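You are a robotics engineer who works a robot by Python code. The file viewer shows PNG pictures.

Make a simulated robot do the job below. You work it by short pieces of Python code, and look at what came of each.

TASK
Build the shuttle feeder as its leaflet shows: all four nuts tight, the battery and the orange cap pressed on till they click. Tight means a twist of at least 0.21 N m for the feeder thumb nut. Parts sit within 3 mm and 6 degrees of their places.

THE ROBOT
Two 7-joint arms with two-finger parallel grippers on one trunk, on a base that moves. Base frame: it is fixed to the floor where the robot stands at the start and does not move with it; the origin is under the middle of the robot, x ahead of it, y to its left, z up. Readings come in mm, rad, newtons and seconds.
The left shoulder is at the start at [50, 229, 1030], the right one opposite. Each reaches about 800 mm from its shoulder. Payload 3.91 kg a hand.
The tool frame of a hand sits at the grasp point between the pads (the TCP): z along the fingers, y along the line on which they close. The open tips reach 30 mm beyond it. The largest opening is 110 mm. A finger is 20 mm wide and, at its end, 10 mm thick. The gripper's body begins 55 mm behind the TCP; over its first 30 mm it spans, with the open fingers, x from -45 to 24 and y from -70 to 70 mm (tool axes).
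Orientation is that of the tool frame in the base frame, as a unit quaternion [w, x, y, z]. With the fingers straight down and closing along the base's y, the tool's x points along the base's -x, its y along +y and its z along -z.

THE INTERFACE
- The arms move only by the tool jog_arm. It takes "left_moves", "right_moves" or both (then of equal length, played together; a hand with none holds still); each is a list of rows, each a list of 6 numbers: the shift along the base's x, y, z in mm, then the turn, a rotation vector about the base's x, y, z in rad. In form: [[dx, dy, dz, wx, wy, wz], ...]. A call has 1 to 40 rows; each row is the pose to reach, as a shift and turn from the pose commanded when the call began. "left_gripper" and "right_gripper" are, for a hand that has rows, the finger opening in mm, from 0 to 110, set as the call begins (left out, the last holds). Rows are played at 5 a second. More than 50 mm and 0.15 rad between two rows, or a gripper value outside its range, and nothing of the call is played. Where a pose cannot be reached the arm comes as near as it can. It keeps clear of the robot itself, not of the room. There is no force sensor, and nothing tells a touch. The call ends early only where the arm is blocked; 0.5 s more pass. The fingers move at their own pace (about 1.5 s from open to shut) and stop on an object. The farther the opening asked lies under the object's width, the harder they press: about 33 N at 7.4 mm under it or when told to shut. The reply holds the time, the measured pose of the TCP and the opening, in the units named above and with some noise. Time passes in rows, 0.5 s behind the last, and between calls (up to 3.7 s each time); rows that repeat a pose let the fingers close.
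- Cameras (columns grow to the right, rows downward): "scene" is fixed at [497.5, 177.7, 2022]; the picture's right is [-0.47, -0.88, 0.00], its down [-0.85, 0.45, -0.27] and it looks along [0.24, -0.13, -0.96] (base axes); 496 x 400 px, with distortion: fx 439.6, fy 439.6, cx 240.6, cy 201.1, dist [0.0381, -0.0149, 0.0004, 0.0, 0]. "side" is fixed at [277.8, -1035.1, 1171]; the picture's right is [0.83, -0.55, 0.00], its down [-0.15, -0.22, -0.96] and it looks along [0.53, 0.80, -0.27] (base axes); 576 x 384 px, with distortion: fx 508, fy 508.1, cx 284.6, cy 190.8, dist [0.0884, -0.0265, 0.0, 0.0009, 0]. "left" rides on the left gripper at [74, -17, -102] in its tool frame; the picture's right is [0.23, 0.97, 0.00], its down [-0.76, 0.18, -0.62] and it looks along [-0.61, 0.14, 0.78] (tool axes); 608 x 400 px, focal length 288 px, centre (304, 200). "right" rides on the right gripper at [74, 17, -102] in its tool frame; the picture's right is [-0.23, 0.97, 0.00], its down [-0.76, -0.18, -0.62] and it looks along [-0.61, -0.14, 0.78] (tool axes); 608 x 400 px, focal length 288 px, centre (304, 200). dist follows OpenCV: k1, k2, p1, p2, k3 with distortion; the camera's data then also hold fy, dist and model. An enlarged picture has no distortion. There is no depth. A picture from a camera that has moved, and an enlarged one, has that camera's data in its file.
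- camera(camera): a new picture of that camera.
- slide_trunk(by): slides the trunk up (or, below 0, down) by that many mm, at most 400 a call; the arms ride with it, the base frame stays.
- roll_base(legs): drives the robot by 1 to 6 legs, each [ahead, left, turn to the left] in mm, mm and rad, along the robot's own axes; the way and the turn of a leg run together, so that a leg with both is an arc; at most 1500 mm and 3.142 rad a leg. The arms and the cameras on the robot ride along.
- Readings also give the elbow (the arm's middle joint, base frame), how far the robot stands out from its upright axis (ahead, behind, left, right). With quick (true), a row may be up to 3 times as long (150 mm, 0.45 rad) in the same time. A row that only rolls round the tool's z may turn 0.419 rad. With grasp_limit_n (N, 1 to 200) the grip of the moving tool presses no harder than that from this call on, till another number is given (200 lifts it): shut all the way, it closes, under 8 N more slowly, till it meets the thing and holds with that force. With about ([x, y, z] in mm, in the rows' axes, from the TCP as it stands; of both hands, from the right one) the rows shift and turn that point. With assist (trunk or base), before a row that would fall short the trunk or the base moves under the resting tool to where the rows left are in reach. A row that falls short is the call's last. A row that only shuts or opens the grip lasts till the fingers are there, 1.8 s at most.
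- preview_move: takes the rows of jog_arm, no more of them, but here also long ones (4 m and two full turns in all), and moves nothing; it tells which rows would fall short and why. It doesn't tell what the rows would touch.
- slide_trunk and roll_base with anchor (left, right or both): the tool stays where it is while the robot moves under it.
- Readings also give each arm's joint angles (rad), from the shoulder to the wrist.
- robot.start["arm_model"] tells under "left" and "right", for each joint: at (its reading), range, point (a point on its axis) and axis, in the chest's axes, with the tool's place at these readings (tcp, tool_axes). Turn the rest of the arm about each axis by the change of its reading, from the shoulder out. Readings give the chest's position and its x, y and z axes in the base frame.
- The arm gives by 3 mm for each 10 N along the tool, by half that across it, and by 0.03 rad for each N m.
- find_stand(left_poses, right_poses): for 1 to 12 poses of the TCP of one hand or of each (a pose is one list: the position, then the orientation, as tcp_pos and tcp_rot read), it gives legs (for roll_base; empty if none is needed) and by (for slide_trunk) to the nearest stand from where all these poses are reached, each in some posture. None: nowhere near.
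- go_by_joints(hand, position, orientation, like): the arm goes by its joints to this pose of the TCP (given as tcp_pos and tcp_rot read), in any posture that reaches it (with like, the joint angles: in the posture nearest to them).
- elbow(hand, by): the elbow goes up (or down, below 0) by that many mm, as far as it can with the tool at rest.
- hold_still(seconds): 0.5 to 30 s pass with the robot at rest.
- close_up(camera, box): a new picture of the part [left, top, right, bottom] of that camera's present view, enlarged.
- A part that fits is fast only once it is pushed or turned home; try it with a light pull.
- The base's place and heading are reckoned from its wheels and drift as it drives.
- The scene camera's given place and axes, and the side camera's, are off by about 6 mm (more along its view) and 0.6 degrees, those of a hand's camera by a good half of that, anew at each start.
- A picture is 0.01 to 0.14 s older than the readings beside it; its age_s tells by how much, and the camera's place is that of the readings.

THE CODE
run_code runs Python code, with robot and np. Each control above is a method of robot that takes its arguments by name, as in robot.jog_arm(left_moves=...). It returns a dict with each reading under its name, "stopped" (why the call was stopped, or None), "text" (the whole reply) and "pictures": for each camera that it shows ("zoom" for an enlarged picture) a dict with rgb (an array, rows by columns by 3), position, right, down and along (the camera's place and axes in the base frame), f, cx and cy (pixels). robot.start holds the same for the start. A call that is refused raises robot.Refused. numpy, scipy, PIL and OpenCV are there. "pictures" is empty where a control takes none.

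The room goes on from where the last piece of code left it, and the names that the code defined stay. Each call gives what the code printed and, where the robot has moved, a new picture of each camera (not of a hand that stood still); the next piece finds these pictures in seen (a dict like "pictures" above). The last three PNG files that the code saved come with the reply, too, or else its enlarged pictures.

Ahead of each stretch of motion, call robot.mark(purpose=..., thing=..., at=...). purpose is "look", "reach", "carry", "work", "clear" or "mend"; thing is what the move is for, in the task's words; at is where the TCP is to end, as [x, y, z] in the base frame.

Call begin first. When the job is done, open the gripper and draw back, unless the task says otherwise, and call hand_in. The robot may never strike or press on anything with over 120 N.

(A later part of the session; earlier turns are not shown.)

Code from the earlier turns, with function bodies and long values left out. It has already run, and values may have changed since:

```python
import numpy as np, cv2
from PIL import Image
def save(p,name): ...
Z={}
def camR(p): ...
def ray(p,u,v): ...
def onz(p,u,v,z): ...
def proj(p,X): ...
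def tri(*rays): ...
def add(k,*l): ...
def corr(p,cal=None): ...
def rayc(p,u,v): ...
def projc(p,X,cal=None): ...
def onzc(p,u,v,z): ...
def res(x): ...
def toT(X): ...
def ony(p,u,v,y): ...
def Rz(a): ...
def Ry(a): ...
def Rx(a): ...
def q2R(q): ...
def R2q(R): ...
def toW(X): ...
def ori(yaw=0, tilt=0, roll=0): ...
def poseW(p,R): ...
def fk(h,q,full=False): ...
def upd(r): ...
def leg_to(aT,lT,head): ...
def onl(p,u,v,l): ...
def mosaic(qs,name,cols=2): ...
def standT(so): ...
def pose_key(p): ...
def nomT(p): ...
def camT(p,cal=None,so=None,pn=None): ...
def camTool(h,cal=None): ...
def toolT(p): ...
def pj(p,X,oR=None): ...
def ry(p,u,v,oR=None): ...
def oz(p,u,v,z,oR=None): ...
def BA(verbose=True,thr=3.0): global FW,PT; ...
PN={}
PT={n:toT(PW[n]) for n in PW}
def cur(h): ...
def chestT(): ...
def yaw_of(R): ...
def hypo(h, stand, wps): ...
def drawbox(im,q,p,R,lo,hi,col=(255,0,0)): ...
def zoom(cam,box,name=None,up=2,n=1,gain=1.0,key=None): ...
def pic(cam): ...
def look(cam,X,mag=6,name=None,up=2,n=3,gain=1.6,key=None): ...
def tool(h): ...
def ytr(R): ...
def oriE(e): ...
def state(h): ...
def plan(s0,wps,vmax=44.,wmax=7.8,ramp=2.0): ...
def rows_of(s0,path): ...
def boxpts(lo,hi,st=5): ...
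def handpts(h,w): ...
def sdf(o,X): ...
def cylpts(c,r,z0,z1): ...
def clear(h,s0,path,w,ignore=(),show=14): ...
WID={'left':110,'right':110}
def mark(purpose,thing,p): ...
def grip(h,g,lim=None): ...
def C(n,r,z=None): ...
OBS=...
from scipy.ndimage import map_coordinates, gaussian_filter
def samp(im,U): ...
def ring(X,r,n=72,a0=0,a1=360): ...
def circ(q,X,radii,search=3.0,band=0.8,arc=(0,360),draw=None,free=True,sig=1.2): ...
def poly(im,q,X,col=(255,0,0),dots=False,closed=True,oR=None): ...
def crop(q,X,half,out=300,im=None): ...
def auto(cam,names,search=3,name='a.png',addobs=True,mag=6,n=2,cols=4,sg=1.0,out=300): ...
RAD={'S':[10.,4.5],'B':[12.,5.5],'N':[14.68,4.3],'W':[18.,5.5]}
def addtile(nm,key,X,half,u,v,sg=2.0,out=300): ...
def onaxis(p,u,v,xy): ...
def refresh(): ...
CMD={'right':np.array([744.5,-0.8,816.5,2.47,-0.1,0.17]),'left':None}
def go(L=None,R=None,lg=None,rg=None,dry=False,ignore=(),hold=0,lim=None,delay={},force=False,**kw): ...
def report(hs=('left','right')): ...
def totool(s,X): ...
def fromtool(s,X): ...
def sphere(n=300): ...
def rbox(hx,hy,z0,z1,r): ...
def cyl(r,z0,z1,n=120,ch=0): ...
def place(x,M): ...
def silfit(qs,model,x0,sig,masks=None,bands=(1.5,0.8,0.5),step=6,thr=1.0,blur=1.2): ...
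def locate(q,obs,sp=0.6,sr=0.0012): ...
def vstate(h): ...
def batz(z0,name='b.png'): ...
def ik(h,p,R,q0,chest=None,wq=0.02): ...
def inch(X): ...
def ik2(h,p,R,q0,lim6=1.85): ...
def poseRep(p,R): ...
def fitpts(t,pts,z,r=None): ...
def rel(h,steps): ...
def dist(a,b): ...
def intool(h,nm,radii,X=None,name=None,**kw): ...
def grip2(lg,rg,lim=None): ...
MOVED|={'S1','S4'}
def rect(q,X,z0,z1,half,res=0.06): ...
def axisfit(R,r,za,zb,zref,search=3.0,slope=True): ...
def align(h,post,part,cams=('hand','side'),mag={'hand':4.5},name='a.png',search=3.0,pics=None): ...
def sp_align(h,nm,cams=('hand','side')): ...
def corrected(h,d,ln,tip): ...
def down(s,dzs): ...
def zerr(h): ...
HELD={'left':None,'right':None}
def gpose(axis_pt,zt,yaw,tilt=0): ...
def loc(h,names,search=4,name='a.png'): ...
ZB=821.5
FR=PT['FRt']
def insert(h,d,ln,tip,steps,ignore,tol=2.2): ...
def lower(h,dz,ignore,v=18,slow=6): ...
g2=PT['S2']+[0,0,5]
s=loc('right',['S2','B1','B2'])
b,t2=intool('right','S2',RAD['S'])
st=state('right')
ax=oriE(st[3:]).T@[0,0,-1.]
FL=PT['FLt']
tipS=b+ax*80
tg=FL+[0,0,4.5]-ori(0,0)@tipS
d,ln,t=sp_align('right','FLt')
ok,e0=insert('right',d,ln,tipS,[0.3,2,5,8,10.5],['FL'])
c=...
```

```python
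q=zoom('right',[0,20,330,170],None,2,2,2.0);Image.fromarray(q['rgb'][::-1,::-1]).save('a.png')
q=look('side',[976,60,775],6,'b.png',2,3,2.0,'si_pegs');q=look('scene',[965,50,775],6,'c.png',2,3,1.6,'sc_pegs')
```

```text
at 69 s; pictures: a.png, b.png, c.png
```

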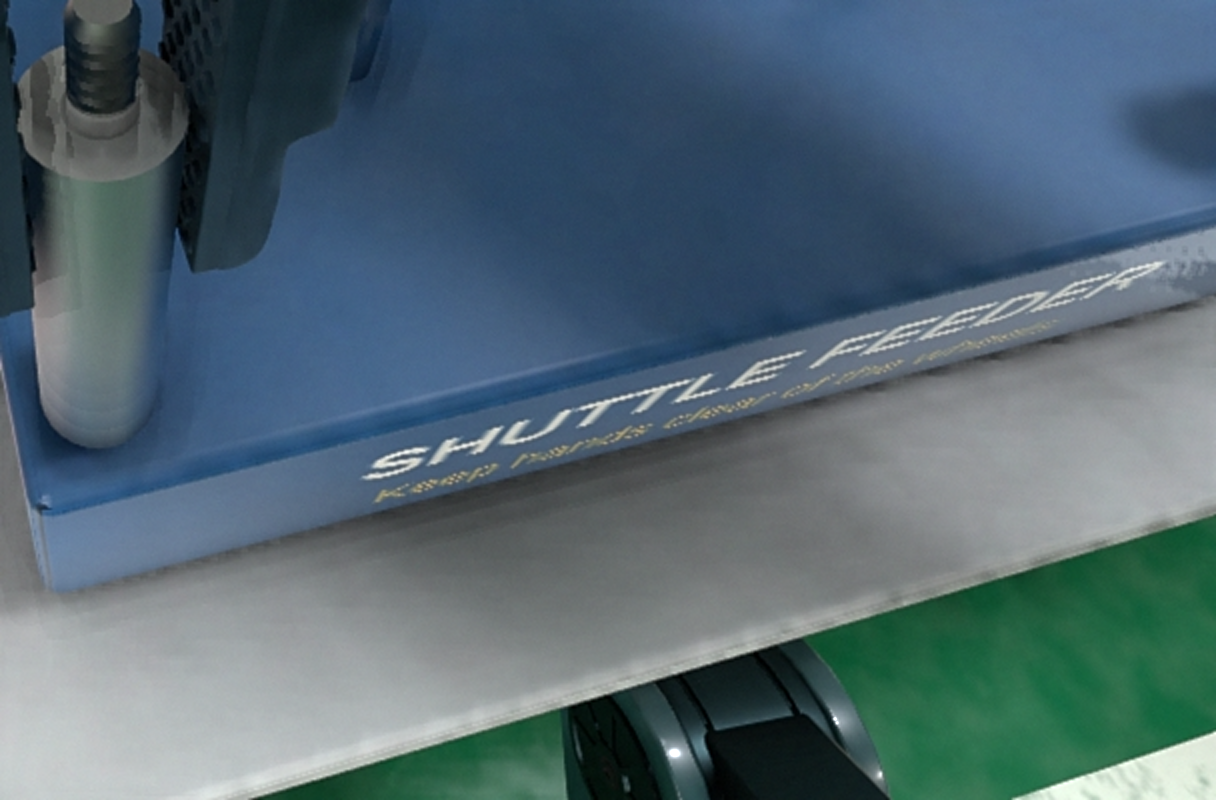

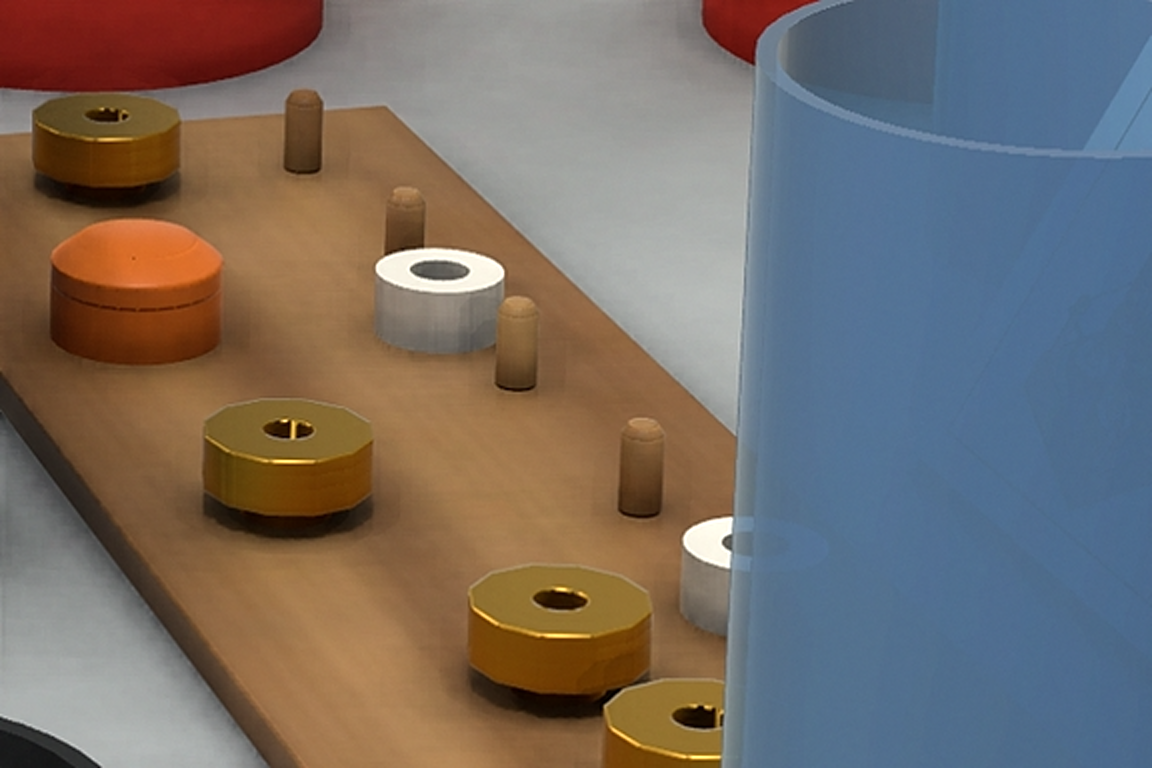

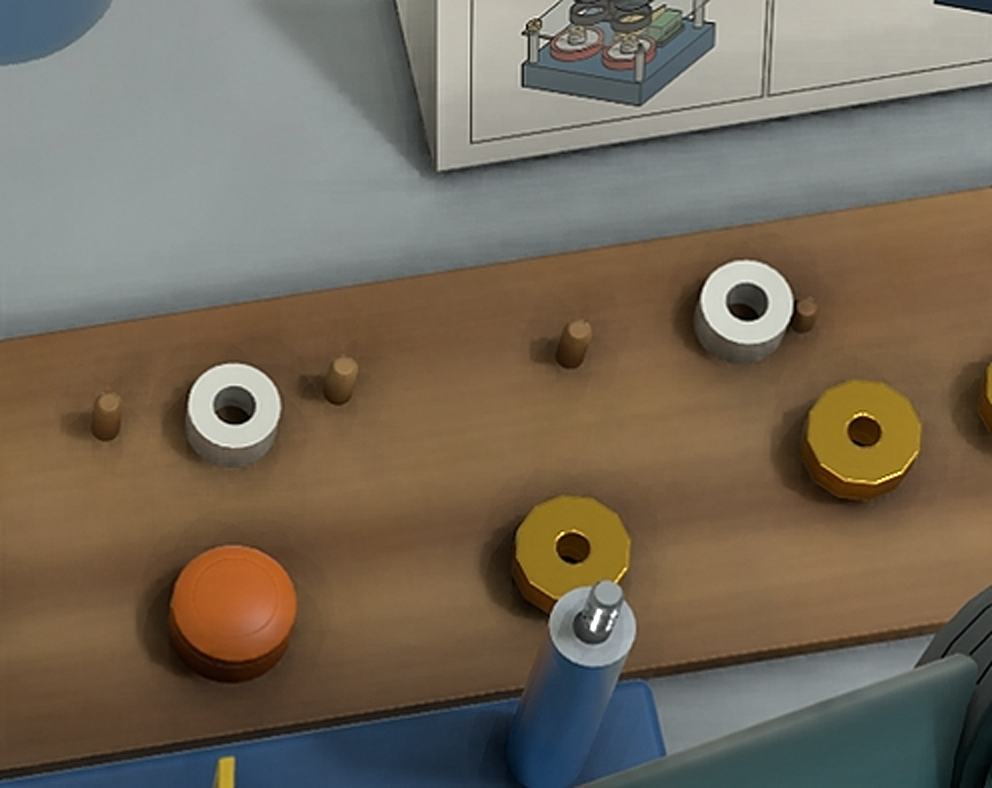

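```python
for i,l_ in enumerate([213.4,151.4,89.4,27.3]): OBS['peg%d'%i]=('c',976.8-0.22*i,l_,3.7,781.6)
OBS['peg4']=('c',975.9,-34.7,3,775);OBS['peg5']=('c',975.7,-96.7,3,775)
HELD['right']=None;OBS['FLs']=('c',FL[0],FL[1],10,901.5);refresh()
ZR=PT['B1'][2]-12
for nm in ('B1','B2'):
    for y in (-45,-60,-75,-90):
        s_=np.r_[PT[nm][:2],ZR+32,y,0,0];print(nm,y,clear('right',s_+[0,0,40,0,0,0],[s_],36,['board','table',nm],20))
c=CMD['right'];gB=np.r_[PT['B1'][:2],ZR+32]
mark('reach','bushing',gB+[0,0,25]);WID['right']=36
r=go(R=[([c[0],c[1],985],0,0,dict(r=25)),(gB+[-60,35,185],-55,dict(r=50)),(gB+[0,0,90],-60,dict(r=30)),(gB+[0,0,25],-60)],rg=36,delay={'right':2})
s=loc('right',['B1','B2','N2'])
```

```text
B1 -45 {'finger/peg1': (6.0, np.float64(0.8)), 'finger/peg2': (10.4, np.float64(0.8))}
B1 -60 {'finger/cap': (14.9, np.float64(0.8)), 'finger/peg1': (12.1, np.float64(0.8)), 'finger/peg2': (15.5, np.float64(0.8))}
B1 -75 {'finger/cap': (11.4, np.float64(0.8)), 'finger/peg1': (17.1, np.float64(0.8))}
B1 -90 {'finger/cap': (11.7, np.float64(0.8)), 'finger/peg2': (19.9, np.float64(0.8))}
B2 -45 {'finger/N3': (2.7, np.float64(0.8)), 'finger/peg4': (2.2, np.float64(1.0))}
B2 -60 {'finger/N3': (4.4, np.float64(0.8)), 'finger/peg4': (5.7, np.float64(1.0))}
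B2 -75 {'finger/N3': (3.6, np.float64(0.8)), 'finger/peg4': (9.9, np.float64(1.0))}
B2 -90 {'finger/N3': (3.2, np.float64(0.8)), 'finger/peg4': (14.1, np.float64(1.0))}
right 18 rows; near: {'finger/FL': (12.7, 4.2), 'finger/FLs': (7.5, 0.0)}
right at [972.19 118.44 821.83 -59.96   0.16  -0.12] err [ 0.44 -0.43 -0.71  0.04  0.16 -0.12] tcp err [-0.17  0.32 -2.48] w 36.2 q [ 1.71  0.13 -1.98  0.9  -1.22  1.37 -1.39] elbow [ 738.  -57. 1067.]
t 73.5 stopped None chest [ 383.24  191.44 1030.1 ]
right B1 z65 d [-0.71 -1.05] r [11.99  5.56] e 0.012
right B2 z66 d [ 2.88 -0.38] r [12.    5.39] e 0.260
right N2 z67 d [-0.69 -1.05] r [13.94  4.99] e 0.053
pose fix [ 1.23  0.88 -0.49] [-0.04  0.09 -0.19] res [ 0.03 -0.08 -3.44 -0.02  0.08  0.19]
true - commanded [ 1.28  0.31 -1.19 -0.15  0.15 -0.21]
at 73 s; pictures: scene, right, side, a.png
```

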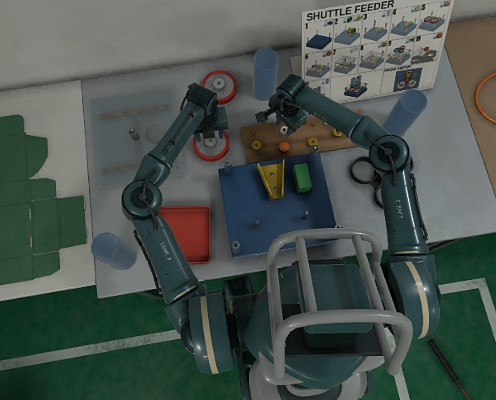

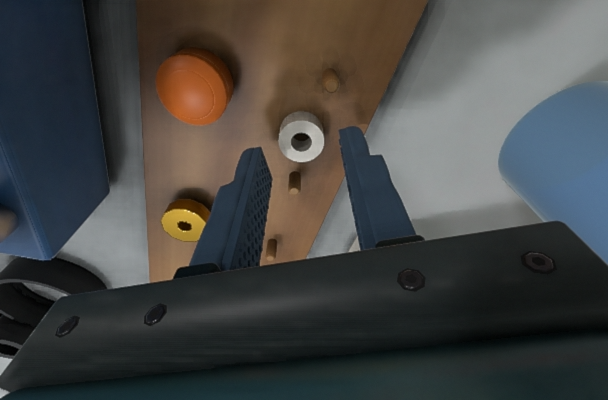

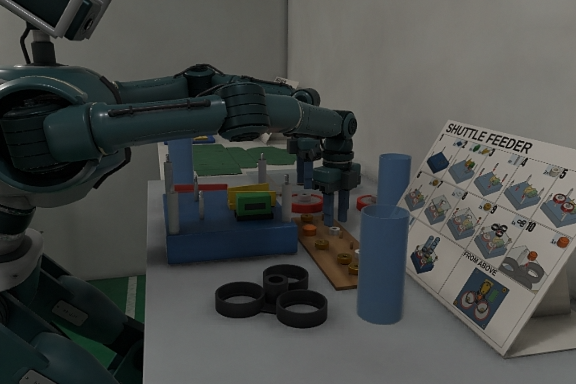

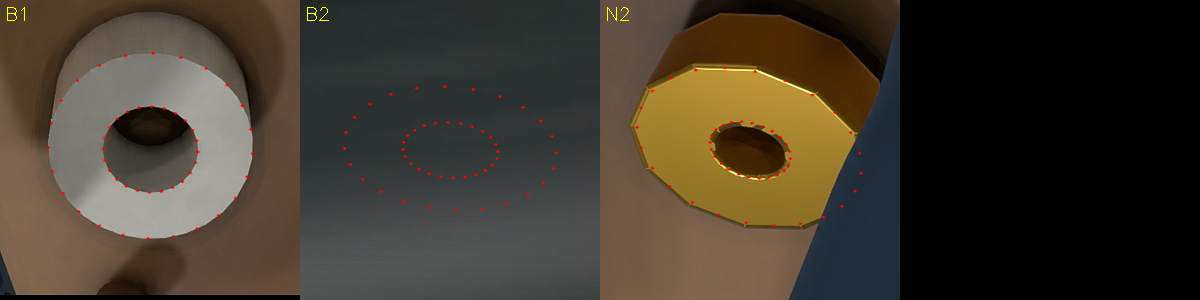

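```python
k=pose_key(pic('right'));PN.pop(k,None)
look('right',[916,130,775],4,None,2,3,1.5,'r_cap0')
def fix_by(h,nm,radii,X=None,**kw):
    """take the hand's true place from one known circle"""
    X=PT[nm] if X is None else X; b,t=intool(h,nm,radii,X,**kw); st=state(h); d=X-fromtool(st,b)
    k=pose_key(pic(h)); PN[k]=PN.get(k,np.zeros(6))+np.r_[d,0,0,0]; s=state(h); print('true - commanded',s-CMD[h]); assert np.abs(s-CMD[h]).max()<5
    CMD[h][:3]=s[:3]; return t
fix_by('right','B1',RAD['B'])
mark('reach','bushing',gB)
r=go(R=[(gB,-60,dict(v=14))])
b,t2=intool('right','B1',RAD['B']);assert np.abs(b[:2]).max()<2 and 18.5<b[2]<22
AL=PT['ALt'];AR=PT['ARt'];tipB=np.array([b[0],0,b[2]+12])
tg=AL+[0,0,4.5]-ori(0,0)@tipB;print(tg)
mark('carry','bushing',tg)
grip('right',0)
HELD['right']=cylpts(b,12,b[2],b[2]+12);del OBS['B1'];MOVED.add('B1')
c=CMD['right']
r=go(R=[([c[0],c[1],880],-60,dict(r=40)),([850,180,950],-35,dict(r=50)),([tg[0],tg[1],950],0,dict(r=20)),(tg,0,0,dict(v=12))],ignore=['board','table'])
look('right',AL-[0,0,15],3,'a.png',2,3,1.8,'r_ax');look('side',AL,6,'b.png',2,3,1.9,'si_ax');
```

```text
right B1 tool [ 0.12 -1.23 44.38] rr [11.99  5.56] e 0.011
true - commanded [ 1.14  0.67 -0.62  0.04  0.16 -0.12]
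right 3 rows; near: {'finger/table': (9.2, 3.0), 'finger/board': (2.0, 3.0), 'finger/B1': (5.1, 1.8), 'finger/peg1': (12.1, 3.0)}
right at [970.93 118.26 797.98 -59.95   0.2   -0.11] err [-0.81 -0.6   0.44  0.05  0.2  -0.11] tcp err [-0.89 -0.65 -0.58] w 36.2 q [ 1.67  0.12 -1.98  0.9  -1.24  1.33 -1.38] elbow [ 741.  -55. 1054.]
t 74.4 stopped None chest [ 383.14  191.4  1030.1 ]
right B1 tool [-0.92  0.02 20.83] rr [11.96  5.54] e 0.012
[678.56 254.92 920.76]
width 22.4 t 75.2 None
right 14 rows; near: {'finger/AL': (9.6, 14.0), 'finger/peg1': (12.1, 0.0), 'held/AL': (8.3, 14.0), 'held/peg2': (13.5, 0.0)}
right at [677.56 254.17 920.56   0.01  -0.1    0.04] err [-1.   -0.74 -0.21  0.01 -0.1   0.04] tcp err [-1.05  0.8   0.13] w 22.4 q [ 2.03  0.07 -1.7   1.88 -1.15  1.36 -1.41] elbow [ 711.  -40. 1166.]
t 78.4 stopped None chest [ 383.24  191.44 1029.8 ]
at 78 s; pictures: scene, right, side, a.png, b.png
```

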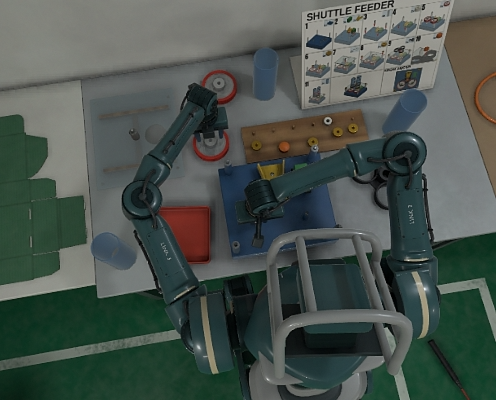

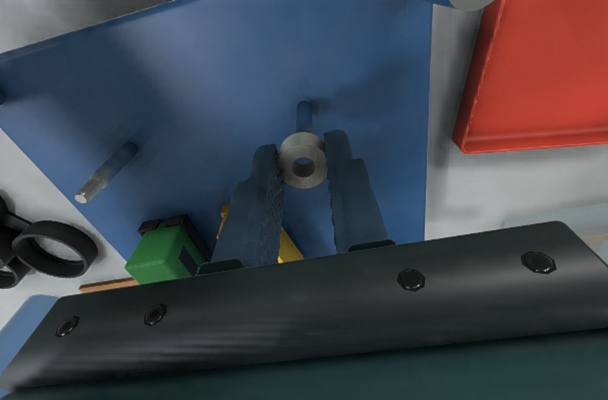

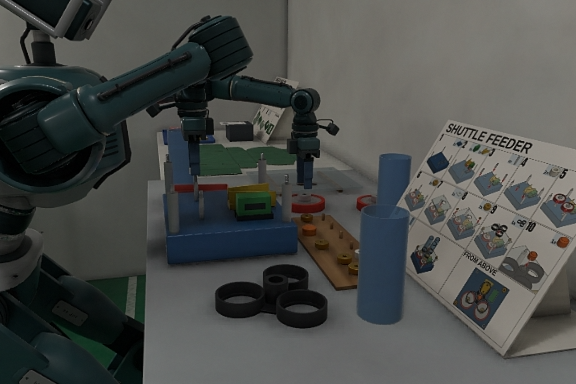

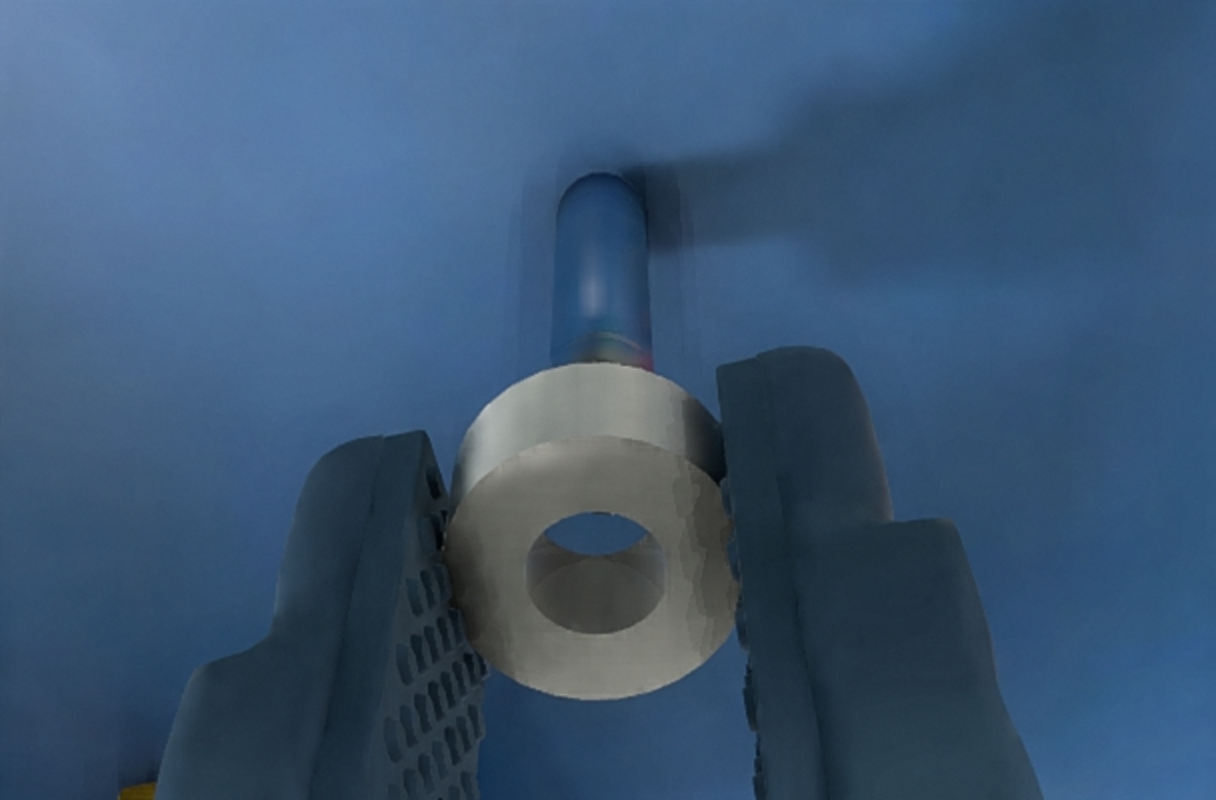

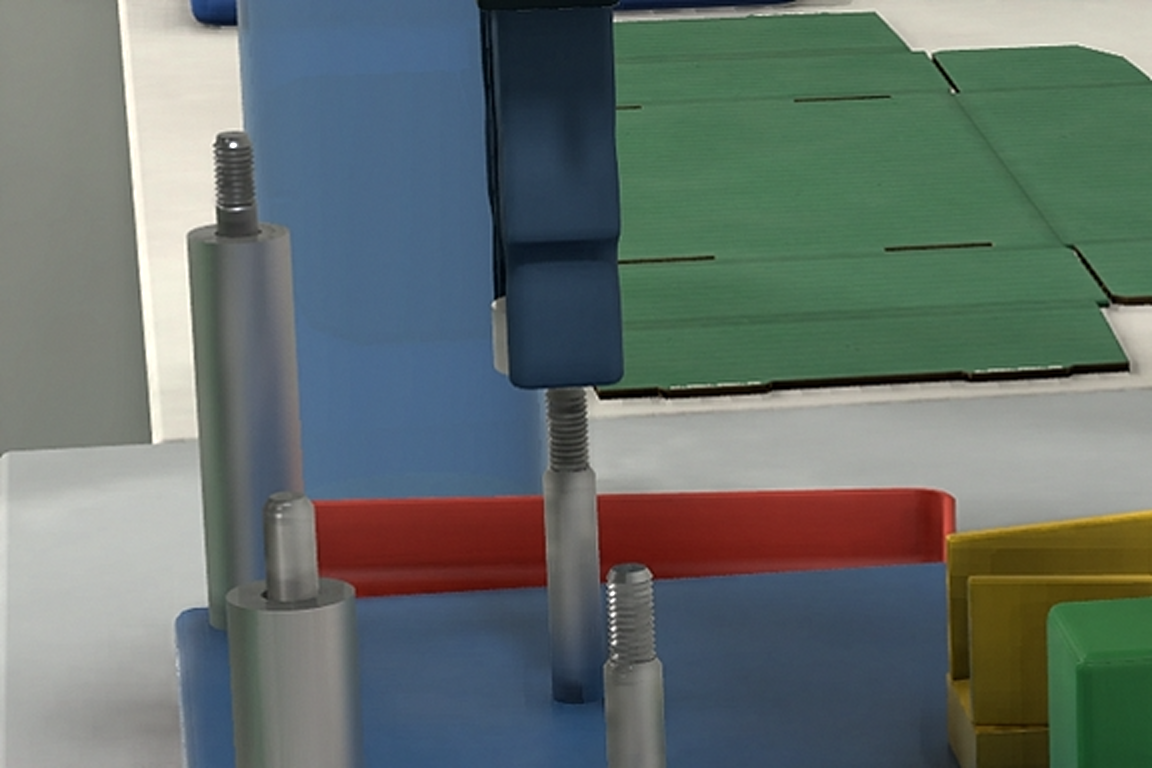

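```python
def edge1(R,s0,za,zb,zref,search=3.0):
    im,s,z,n,D,ok=R; rows=(z>=za)&(z<=zb); g=np.linalg.norm(np.gradient(gaussian_filter(im[rows].mean(0),(1.2,0)),axis=0),axis=-1)
    m=np.abs(s-s0)<search; i=np.where(m)[0][g[m].argmax()]; return s[i],g,s
def ring_align(h,X,tipc,r_out,radii,zpost=(-58,-22),rp=5.0,name='a.png'):
    """held ring against an axle: hand camera for the side offset and the foot, side camera for the depth"""
    st=state(h); b,t=intool(h,'held',radii,X=fromtool(st,tipc)); c=fromtool(st,b)
    q=look(h,X-[0,0,35],4.5,None,2,3,1.8); R=rect(q,X,X[2]-70,X[2],12); a=axisfit(R,rp,X[2]+zpost[0],X[2]+zpost[1],X[2],3.0,slope=False)
    s_hand=np.dot(c[:2]-X[:2],R[3])-a[0]
    v=np.degrees(np.arctan2(*(camT(q)[0]-X)[1::-1])); foot,rr,e,uv=circ(q,[X[0],X[1],ZB],[rp],3,arc=(v-75,v+75),free=False)
    tt=crop(q,X-[0,0,45],20,400);poly(tt['rgb'],tt,ring(foot,rp,24),dots=True)
    print('hand: side offset %.2f (n %s), axle r %.2f; by the foot'%(s_hand,R[3],a[2]),c[:2]-foot[:2],'ring top z',c[2],'e',e)
    return c,R[3],s_hand,foot,[t,tt]
c,n1,s1,foot,ts=ring_align('right',AL,b,12,RAD['B'])
q=Z['si_ax'];R=rect(q,AL,AL[2]-50,AL[2]+25,20);a=axisfit(R,5,AL[2]-45,AL[2]-20,AL[2],2);print(a[:4])
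e,g,s_=edge1(R,-13,AL[2]+7,AL[2]+14,AL[2],2.0);s2=e+12-a[0];print(e,s2)
d=np.linalg.solve(np.array([n1,R[3]]),[s1,s2]);print(d)
mosaic(ts+[cv2.resize(np.clip(R[0],0,255).astype(np.uint8),(400,400))],'a.png',3)
```

```text
right held tool [-1.18 -0.3  20.98] rr [11.98  5.57] e 0.019
hand: side offset 0.46 (n [-0.22 -0.98]), axle r 4.96; by the foot [-0.96 -0.19] ring top z 899.5718859720027 e 0.02515528482737843
(np.float64(-0.1737473434542997), np.float64(-0.12564816917401814), np.float64(5.030869816311173), 0.02623657488409817)
-13.40000000000014 -1.226252656545841
[-1.24 -0.19]
at 78 s; pictures: a.png
```

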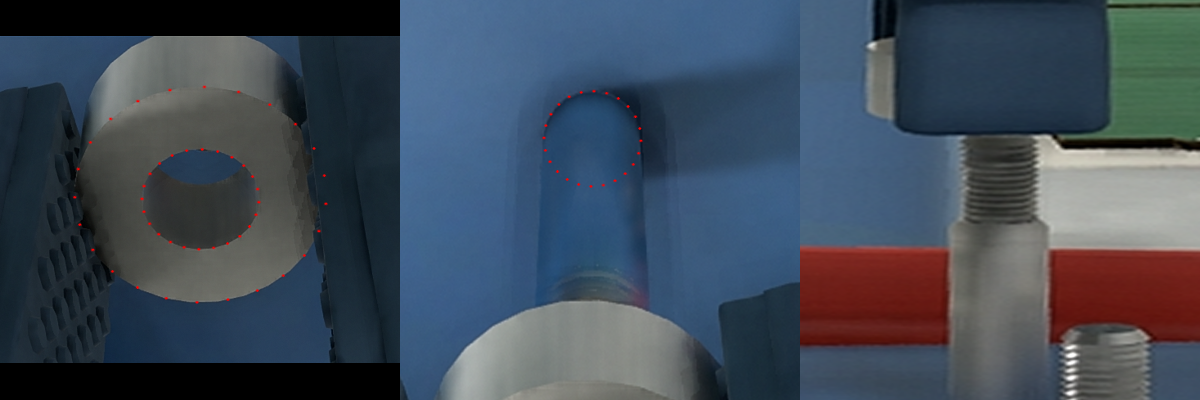

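```python
ok,e0=insert('right',[-1.12,-0.2],np.zeros(2),tipB,[1,6,12,17,21,24,26.5],['AL'])
if ok:
    lower('right',887.6-ZB-26.5+0.3,['AL','base']);print(zerr('right')-e0)
    b2,t2=intool('right','top',RAD['B'],X=fromtool(state('right'),b))
mosaic([crop(look('side',AL-[0,0,35],6,None,2,2,1.9),AL-[0,0,35],50,600),crop(look('right',AL-[0,0,45],3,None,2,2,1.9),AL-[0,0,45],35,600)],'b.png',2)
```

```text
correction [ 1.12  0.2   0.    0.   -0.    0.  ]
right 7 rows; near: {}
right at [679.98 253.52 894.36   0.03  -0.06   0.22] err [ 0.3  -1.59  0.09  0.03 -0.06  0.22] tcp err [-1.3  -1.32  0.23] w 22.4 q [ 1.99  0.06 -1.74  1.9  -1.21  1.31 -1.39] elbow [ 720.  -38. 1152.]
t 80.1 stopped None chest [ 383.24  191.44 1029.8 ]
held up by 0.2
right 4 rows; near: {}
right at [679.18 254.   853.46  -0.01  -0.08   0.12] err [-0.5  -1.11 -0.9  -0.01 -0.08  0.12] tcp err [-1.43 -1.56 -0.47] w 22.4 q [ 1.94  0.04 -1.82  1.91 -1.28  1.23 -1.36] elbow [ 725.  -29. 1137.]
t 81.3 stopped None chest [ 383.77  191.72 1029.5 ]
-0.6464956401961217
right top tool [-1.17 -0.29 20.95] rr [11.99  5.58] e 0.063
at 81 s; pictures: scene, right, side, b.png
```

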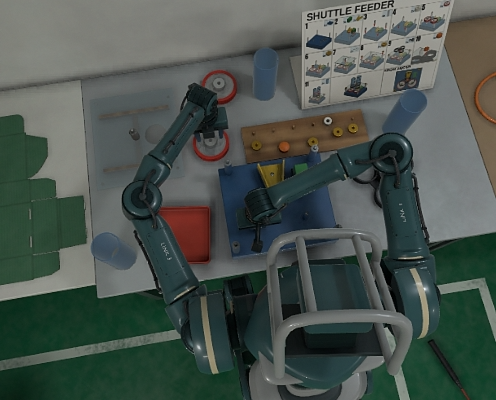

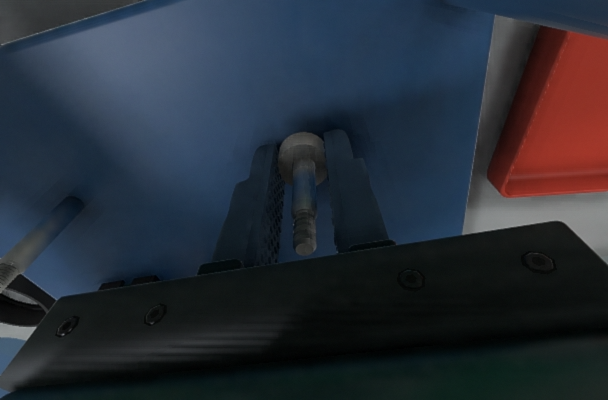

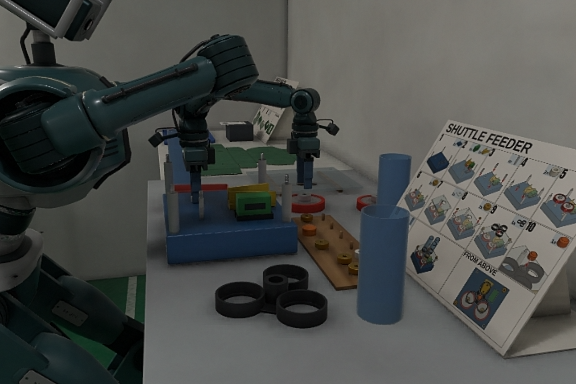

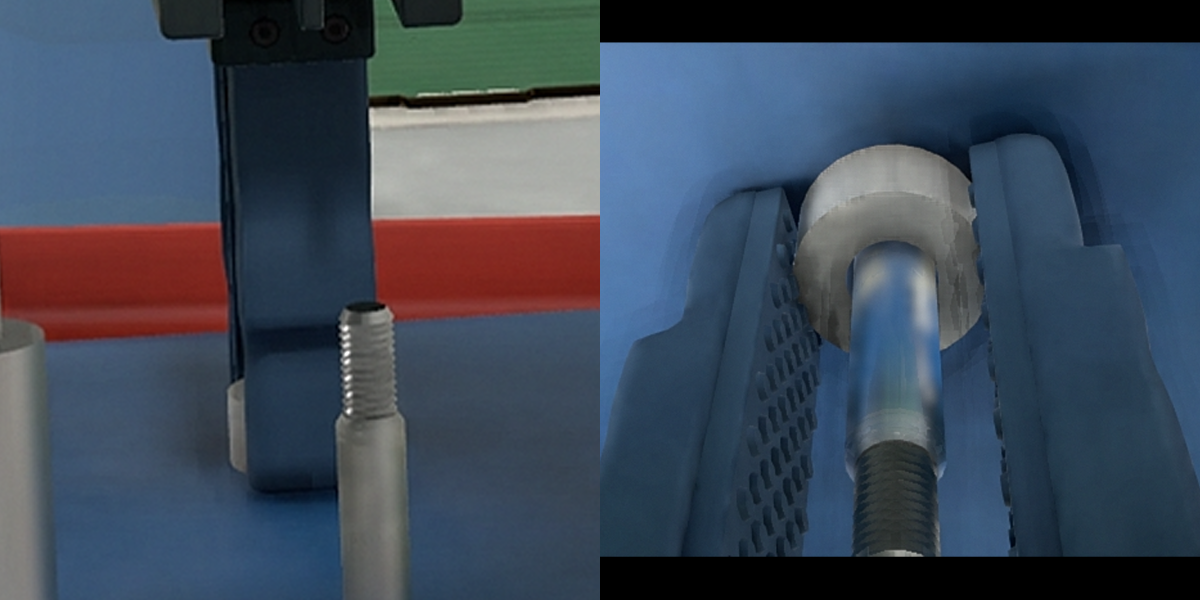

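```python
HELD['right']=None;OBS['ALb']=('c',AL[0],AL[1],12,833.5)
c=CMD['right'];gB=np.r_[PT['B2'][:2],ZR+32]
mark('reach','bushing',gB+[0,0,25]);WID['right']=34
r=go(R=[([c[0],c[1],950],0,0,dict(r=30)),([800,125,985],-25,dict(r=40)),(gB+[-30,15,185],-58,dict(r=40)),(gB+[0,0,90],-62,dict(r=30)),(gB+[0,0,25],-62)],rg=34,delay={'right':2})
t=fix_by('right','B2',RAD['B']);mosaic([t],'a.png',1)
```

```text
right 19 rows; near: {'finger/base': (2.4, 0.0), 'finger/AL': (11.4, 4.5), 'finger/N3': (13.1, 19.0), 'finger/ALb': (4.9, 0.0)}
right at [978.3  -19.37 824.26 -61.96   0.2    0.17] err [ 0.38 -0.76  1.72  0.04  0.2   0.17] tcp err [-0.58  0.23  0.18] w 34.2 q [ 1.73  0.44 -1.98  1.04 -1.27  1.36 -1.52] elbow [ 720. -155. 1068.]
t 86.0 stopped None chest [ 382.    192.28 1030.7 ]
right B2 tool [-0.56  0.11 45.84] rr [12.08  5.6 ] e 0.011
true - commanded [-0.55  0.53  0.8   0.04  0.2   0.17]
at 86 s; pictures: scene, right, side, a.png
```

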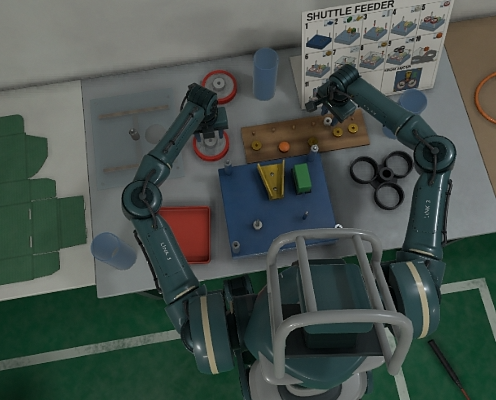

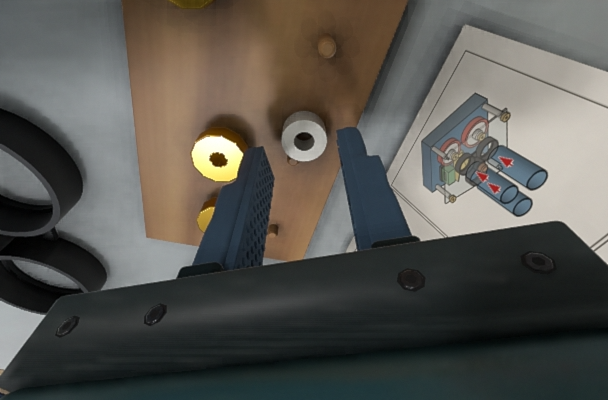

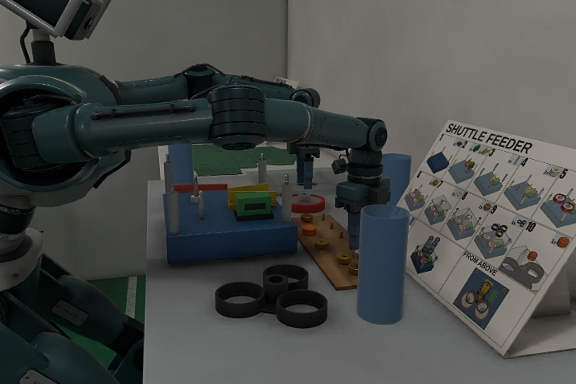

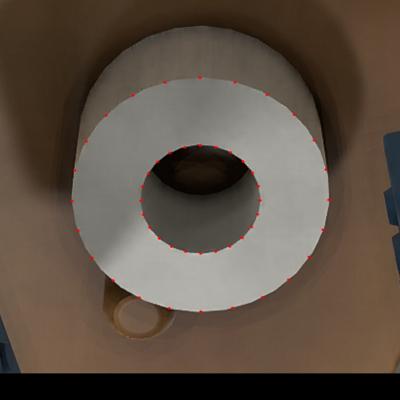

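```python
mark('reach','bushing',gB)
r=go(R=[(gB,-62,dict(v=14))])
b,t2=intool('right','B2',RAD['B']);assert np.abs(b[:2]).max()<2 and 18.5<b[2]<22
tipB=np.array([b[0]-0.2,-0.3,b[2]+12])
tg=AR+[0.6,0.3,4.5]-ori(0,0)@tipB;print(tg)
mark('carry','bushing',tg)
grip('right',0)
HELD['right']=cylpts(b,12,b[2],b[2]+12);del OBS['B2'];MOVED.add('B2')
c=CMD['right']
r=go(R=[([c[0],c[1],900],-62,dict(r=40)),([890,20,985],-45,dict(r=40)),([790,75,975],-22,dict(r=40)),([tg[0],tg[1],950],0,dict(r=20)),(tg,0,0,dict(v=12))],ignore=['board','table'])
def bush_measure(h,X,b):
    c,n1,s1,foot,ts=ring_align(h,X,b,12,RAD['B'])
    q=look('side',X,6,None,2,3,1.9);R=rect(q,X,X[2]-50,X[2]+25,20);a=axisfit(R,5,X[2]-45,X[2]-20,X[2],2)
    e,g,s_=edge1(R,-12+(c[0]-foot[0]),X[2]+7,X[2]+14,X[2],1.0);s2=e+12-a[0]
    d=np.linalg.solve(np.array([n1,R[3]]),[s1,s2]);print('with side view',d)
    mosaic(ts+[cv2.resize(np.clip(R[0],0,255).astype(np.uint8),(400,400))],'a.png',3); return c,d,c[:2]-foot[:2]
c,d,d2=bush_measure('right',AR,b)
```

```text
right 3 rows; near: {'finger/table': (9.2, 3.0), 'finger/board': (2.0, 3.0), 'finger/N3': (5.3, 1.5), 'finger/B2': (4.5, 1.8), 'finger/peg4': (5.3, 3.0)}
right at [977.91 -21.08 798.62 -61.92   0.27   0.23] err [-0.01 -2.47  1.08  0.08  0.27  0.23] tcp err [-0.19 -1.84  0.58] w 34.2 q [ 1.69  0.43 -1.98  1.02 -1.29  1.32 -1.52] elbow [ 720. -147. 1059.]
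t 86.9 stopped None chest [ 381.87  192.34 1030.7 ]
right B2 tool [ 0.33 -0.31 20.8 ] rr [12.03  5.58] e 0.010
[680.03 123.5  920.75]
width 22.7 t 87.7 None
right 15 rows; near: {'finger/AR': (9.3, 15.0), 'finger/N3': (11.1, 0.0), 'finger/peg4': (0.8, 0.0), 'held/AR': (7.9, 15.0), 'held/peg4': (1.7, 0.0)}
right at [679.32 122.98 920.01  -0.05   0.23   0.14] err [-0.71 -0.52 -0.74 -0.05  0.23  0.14] tcp err [-1.06 -0.78 -0.29] w 22.7 q [ 2.05  0.52 -1.74  2.22 -1.19  1.39 -1.51] elbow [ 682. -176. 1156.]
t 91.1 stopped None chest [ 382.04  190.92 1029.4 ]
right held tool [ 0.06 -0.27 20.81] rr [12.    5.58] e 0.015
hand: side offset -0.16 (n [-0.23 -0.97]), axle r 4.98; by the foot [-0.21  0.14] ring top z 899.1993946320898 e 0.01870228014518154
with side view [-0.38  0.26]
at 91 s; pictures: scene, right, side, a.png
```

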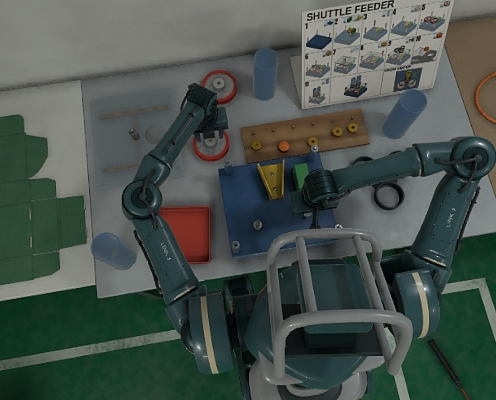

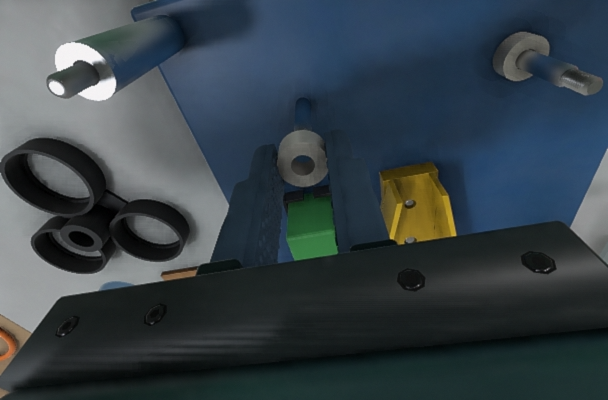

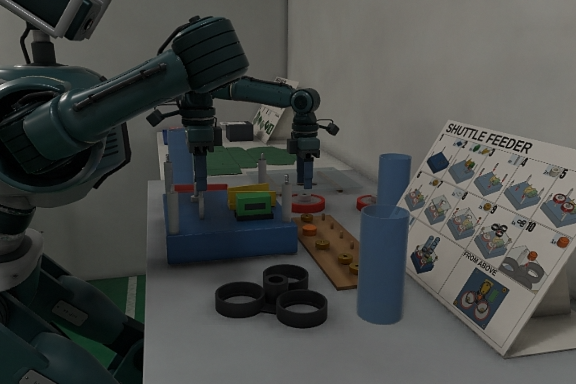

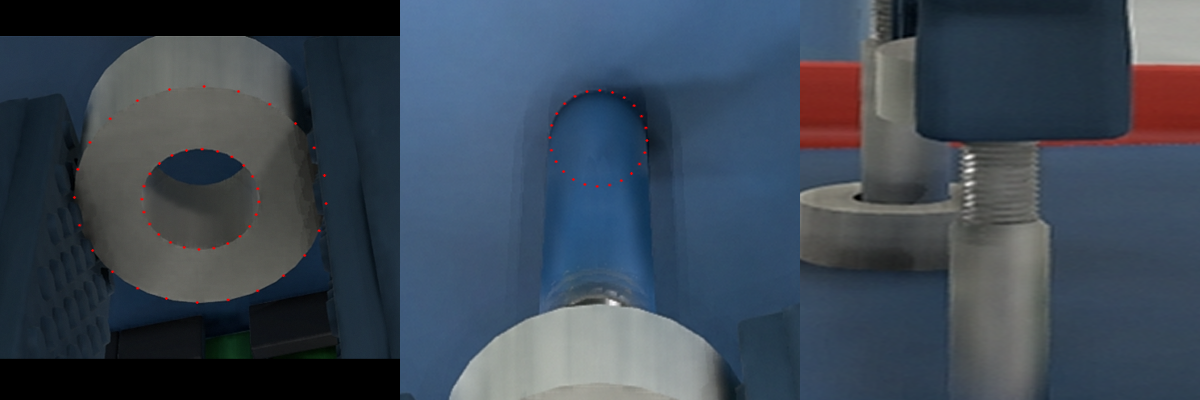

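```python
ok,e0=insert('right',[-0.3,0.2],np.zeros(2),tipB,[1.5,7,13,18,22,26],['AR'])
if ok:
    lower('right',887.3-ZB-26+0.3,['AR','base']);print(zerr('right')-e0)
    b2,t2=intool('right','top',RAD['B'],X=fromtool(state('right'),b))
mosaic([crop(look('side',AR-[0,0,35],6,None,2,2,1.9),AR-[0,0,35],50,600),crop(look('right',AR-[0,0,45],3,None,2,2,1.9),AR-[0,0,45],35,600)],'b.png',2)
q=look('left',PT['W1']-[0,0,10],2,'a.png',2,3,1.2,'l_w1');q=look('side',PT['W1']-[0,0,10],6,'c.png',2,3,1.8,'si_w1')
```

```text
correction [ 0.3 -0.2  0.   0.  -0.   0. ]
right 6 rows; near: {}
right at [680.35 121.48 895.82  -0.14   0.2   -0.02] err [ 0.03 -1.82  1.07 -0.14  0.2  -0.02] tcp err [-0.47 -1.01 -1.09] w 22.7 q [ 2.02  0.51 -1.8   2.24 -1.26  1.34 -1.49] elbow [ 689. -171. 1146.]
t 92.7 stopped None chest [ 381.94  190.89 1029.5 ]
held up by 0.5
right 4 rows; near: {}
right at [679.84 121.17 855.28  -0.14   0.3    0.23] err [-0.48 -2.13  0.63 -0.14  0.3   0.23] tcp err [-0.41  0.08 -0.49] w 22.7 q [ 1.94  0.49 -1.87  2.26 -1.39  1.28 -1.45] elbow [ 699. -166. 1128.]
t 93.9 stopped None chest [ 381.91  190.99 1029.6 ]
0.5835295059931696
right top tool [ 0.05 -0.26 20.77] rr [12.    5.63] e 0.053
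at 94 s; pictures: scene, right, side, b.png, a.png, c.png
```

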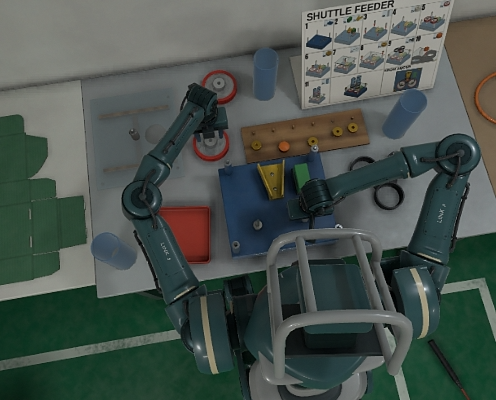

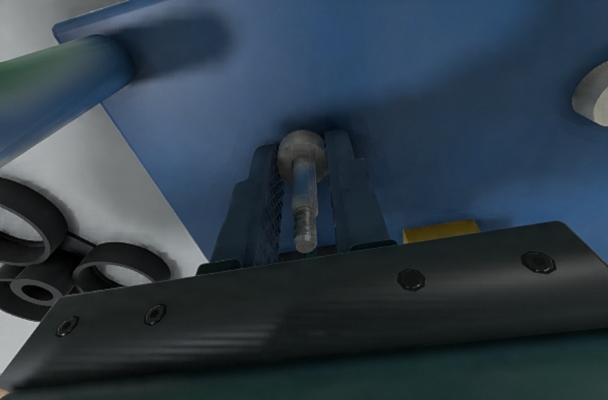

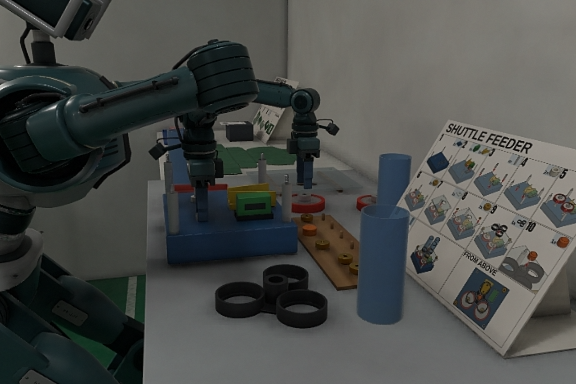

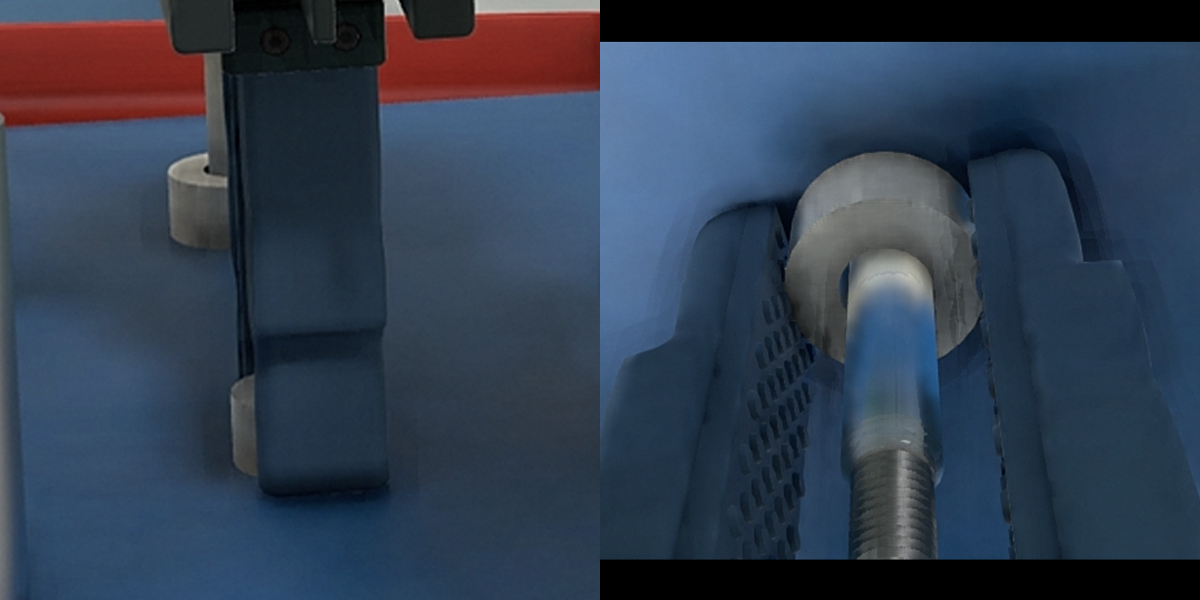

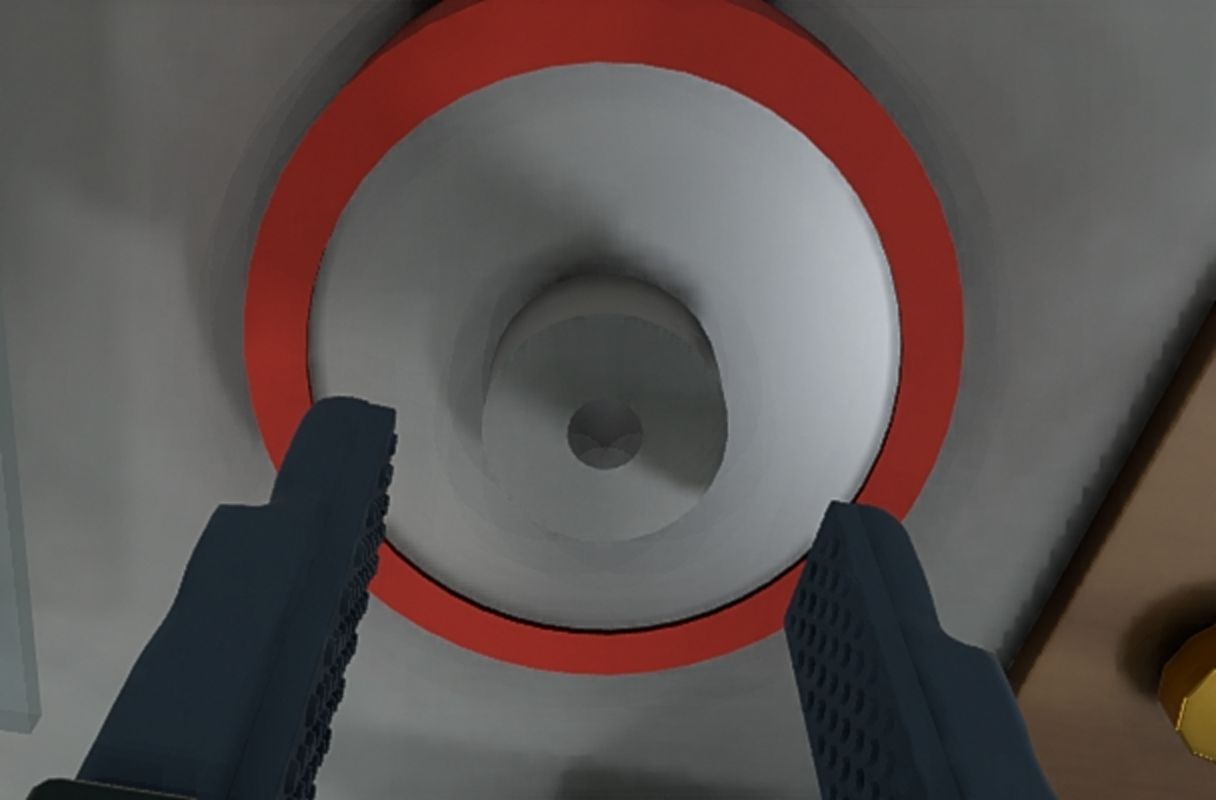

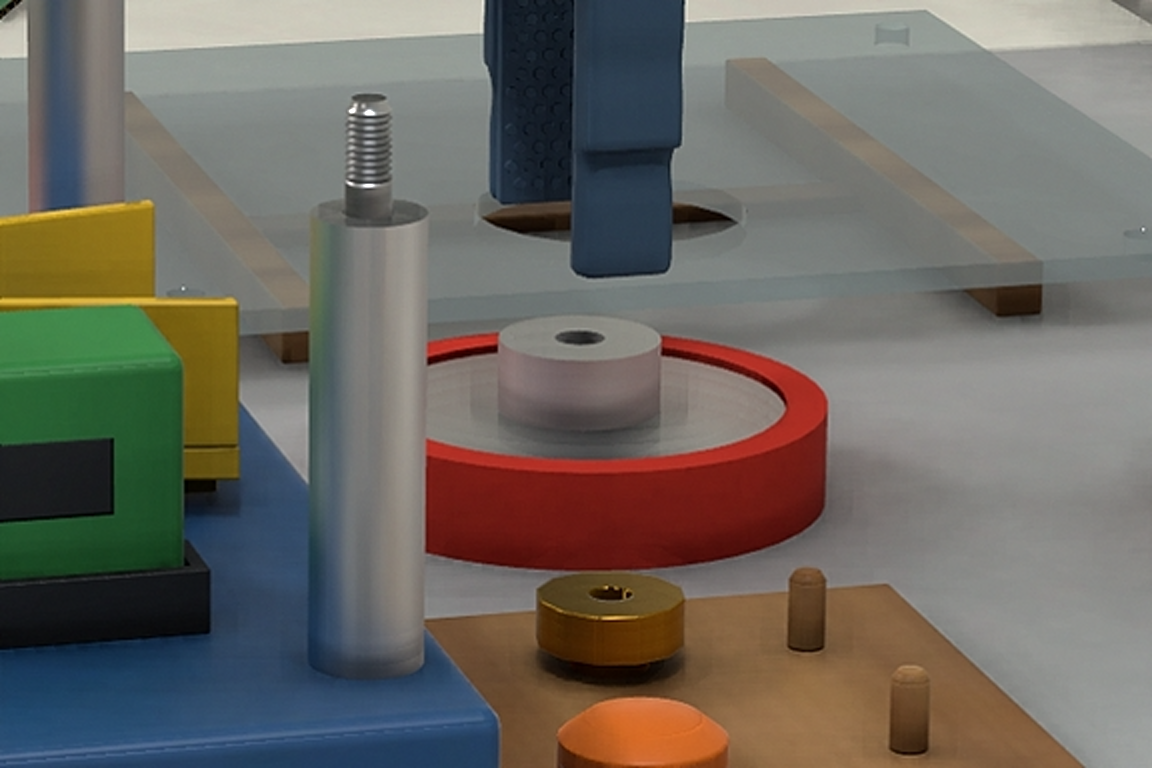

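```python
q=Z['si_w1'];W1=PT['W1'];v=(camT(q)[0]-W1)[:2];v/=np.linalg.norm(v)
print('hub foot',onaxis(q,580,431,W1[:2]+v*18)[2],'rim top',onaxis(q,580,474,W1[:2]+v*55)[2],'rim foot',onaxis(q,580,569,W1[:2]+v*55)[2])
print(circ(Z['l_w1'],[W1[0],W1[1],780.3],[55,46],3,band=2)[:3])
def nutmodel(p): 
    R_,h_,c_=p; return np.vstack([ring([0,0,-c_],R_,12),ring([0,0,0],R_-c_,12),ring([0,0,-h_+c_],R_,12),ring([0,0,-h_],R_-c_,12)])
NY={};tiles=[]
for nm,key in (('N1','z7'),('N2','z8'),('N3','z9'),('N4','z10')):
    qs=[crop(Z[key],PT[nm]-[0,0,5],22,500),crop(Z['sc_rack'],PT[nm]-[0,0,5],22,500)];best=None
    for y0 in (0,10,20):
        x,e,ims=silfit(qs,nutmodel,[*PT[nm],y0,0,0,15,11,0.6],[1,1,0,20,0,0,.5,1,0.3],bands=(0.8,0.5,0.4),step=8,thr=0.3,blur=2)
        sc=e[0][1]+e[1][1]
        if best is None or sc<best[0]: best=(sc,x,e,ims)
    print(nm,best[1],best[2]);NY[nm]=best[1][3]%30;tiles.append(cv2.resize(best[3][0],(300,300)))
print(NY);mosaic(tiles,'a.png',4)
```

```text
hub foot 777.3200950739297 rim top 779.0670240485272 rim foot 757.8271941882499
(array([967.59, 346.89, 780.3 ]), array([54.68, 45.57]), 0.06286188760147335)
N1 [934.82 211.83 780.58   1.44   0.     0.    14.93  10.27  -0.  ] [(142, 0.086), (115, 0.083)]
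N2 [916.68  41.17 780.63  30.43   0.     0.    14.66  11.98   0.68] [(82, 0.051), (107, 0.053)]
N3 [935.45 -39.56 780.64  26.03   0.     0.    14.77  10.62  -0.  ] [(120, 0.09), (122, 0.086)]
N4 [940.17 -87.85 780.64   0.09   0.     0.    14.74  10.79  -0.  ] [(130, 0.081), (112, 0.059)]
{'N1': np.float64(1.4354807778887404), 'N2': np.float64(0.42981705952020377), 'N3': np.float64(26.031432631190334), 'N4': np.float64(0.0921447887728212)}
at 94 s; pictures: a.png
```

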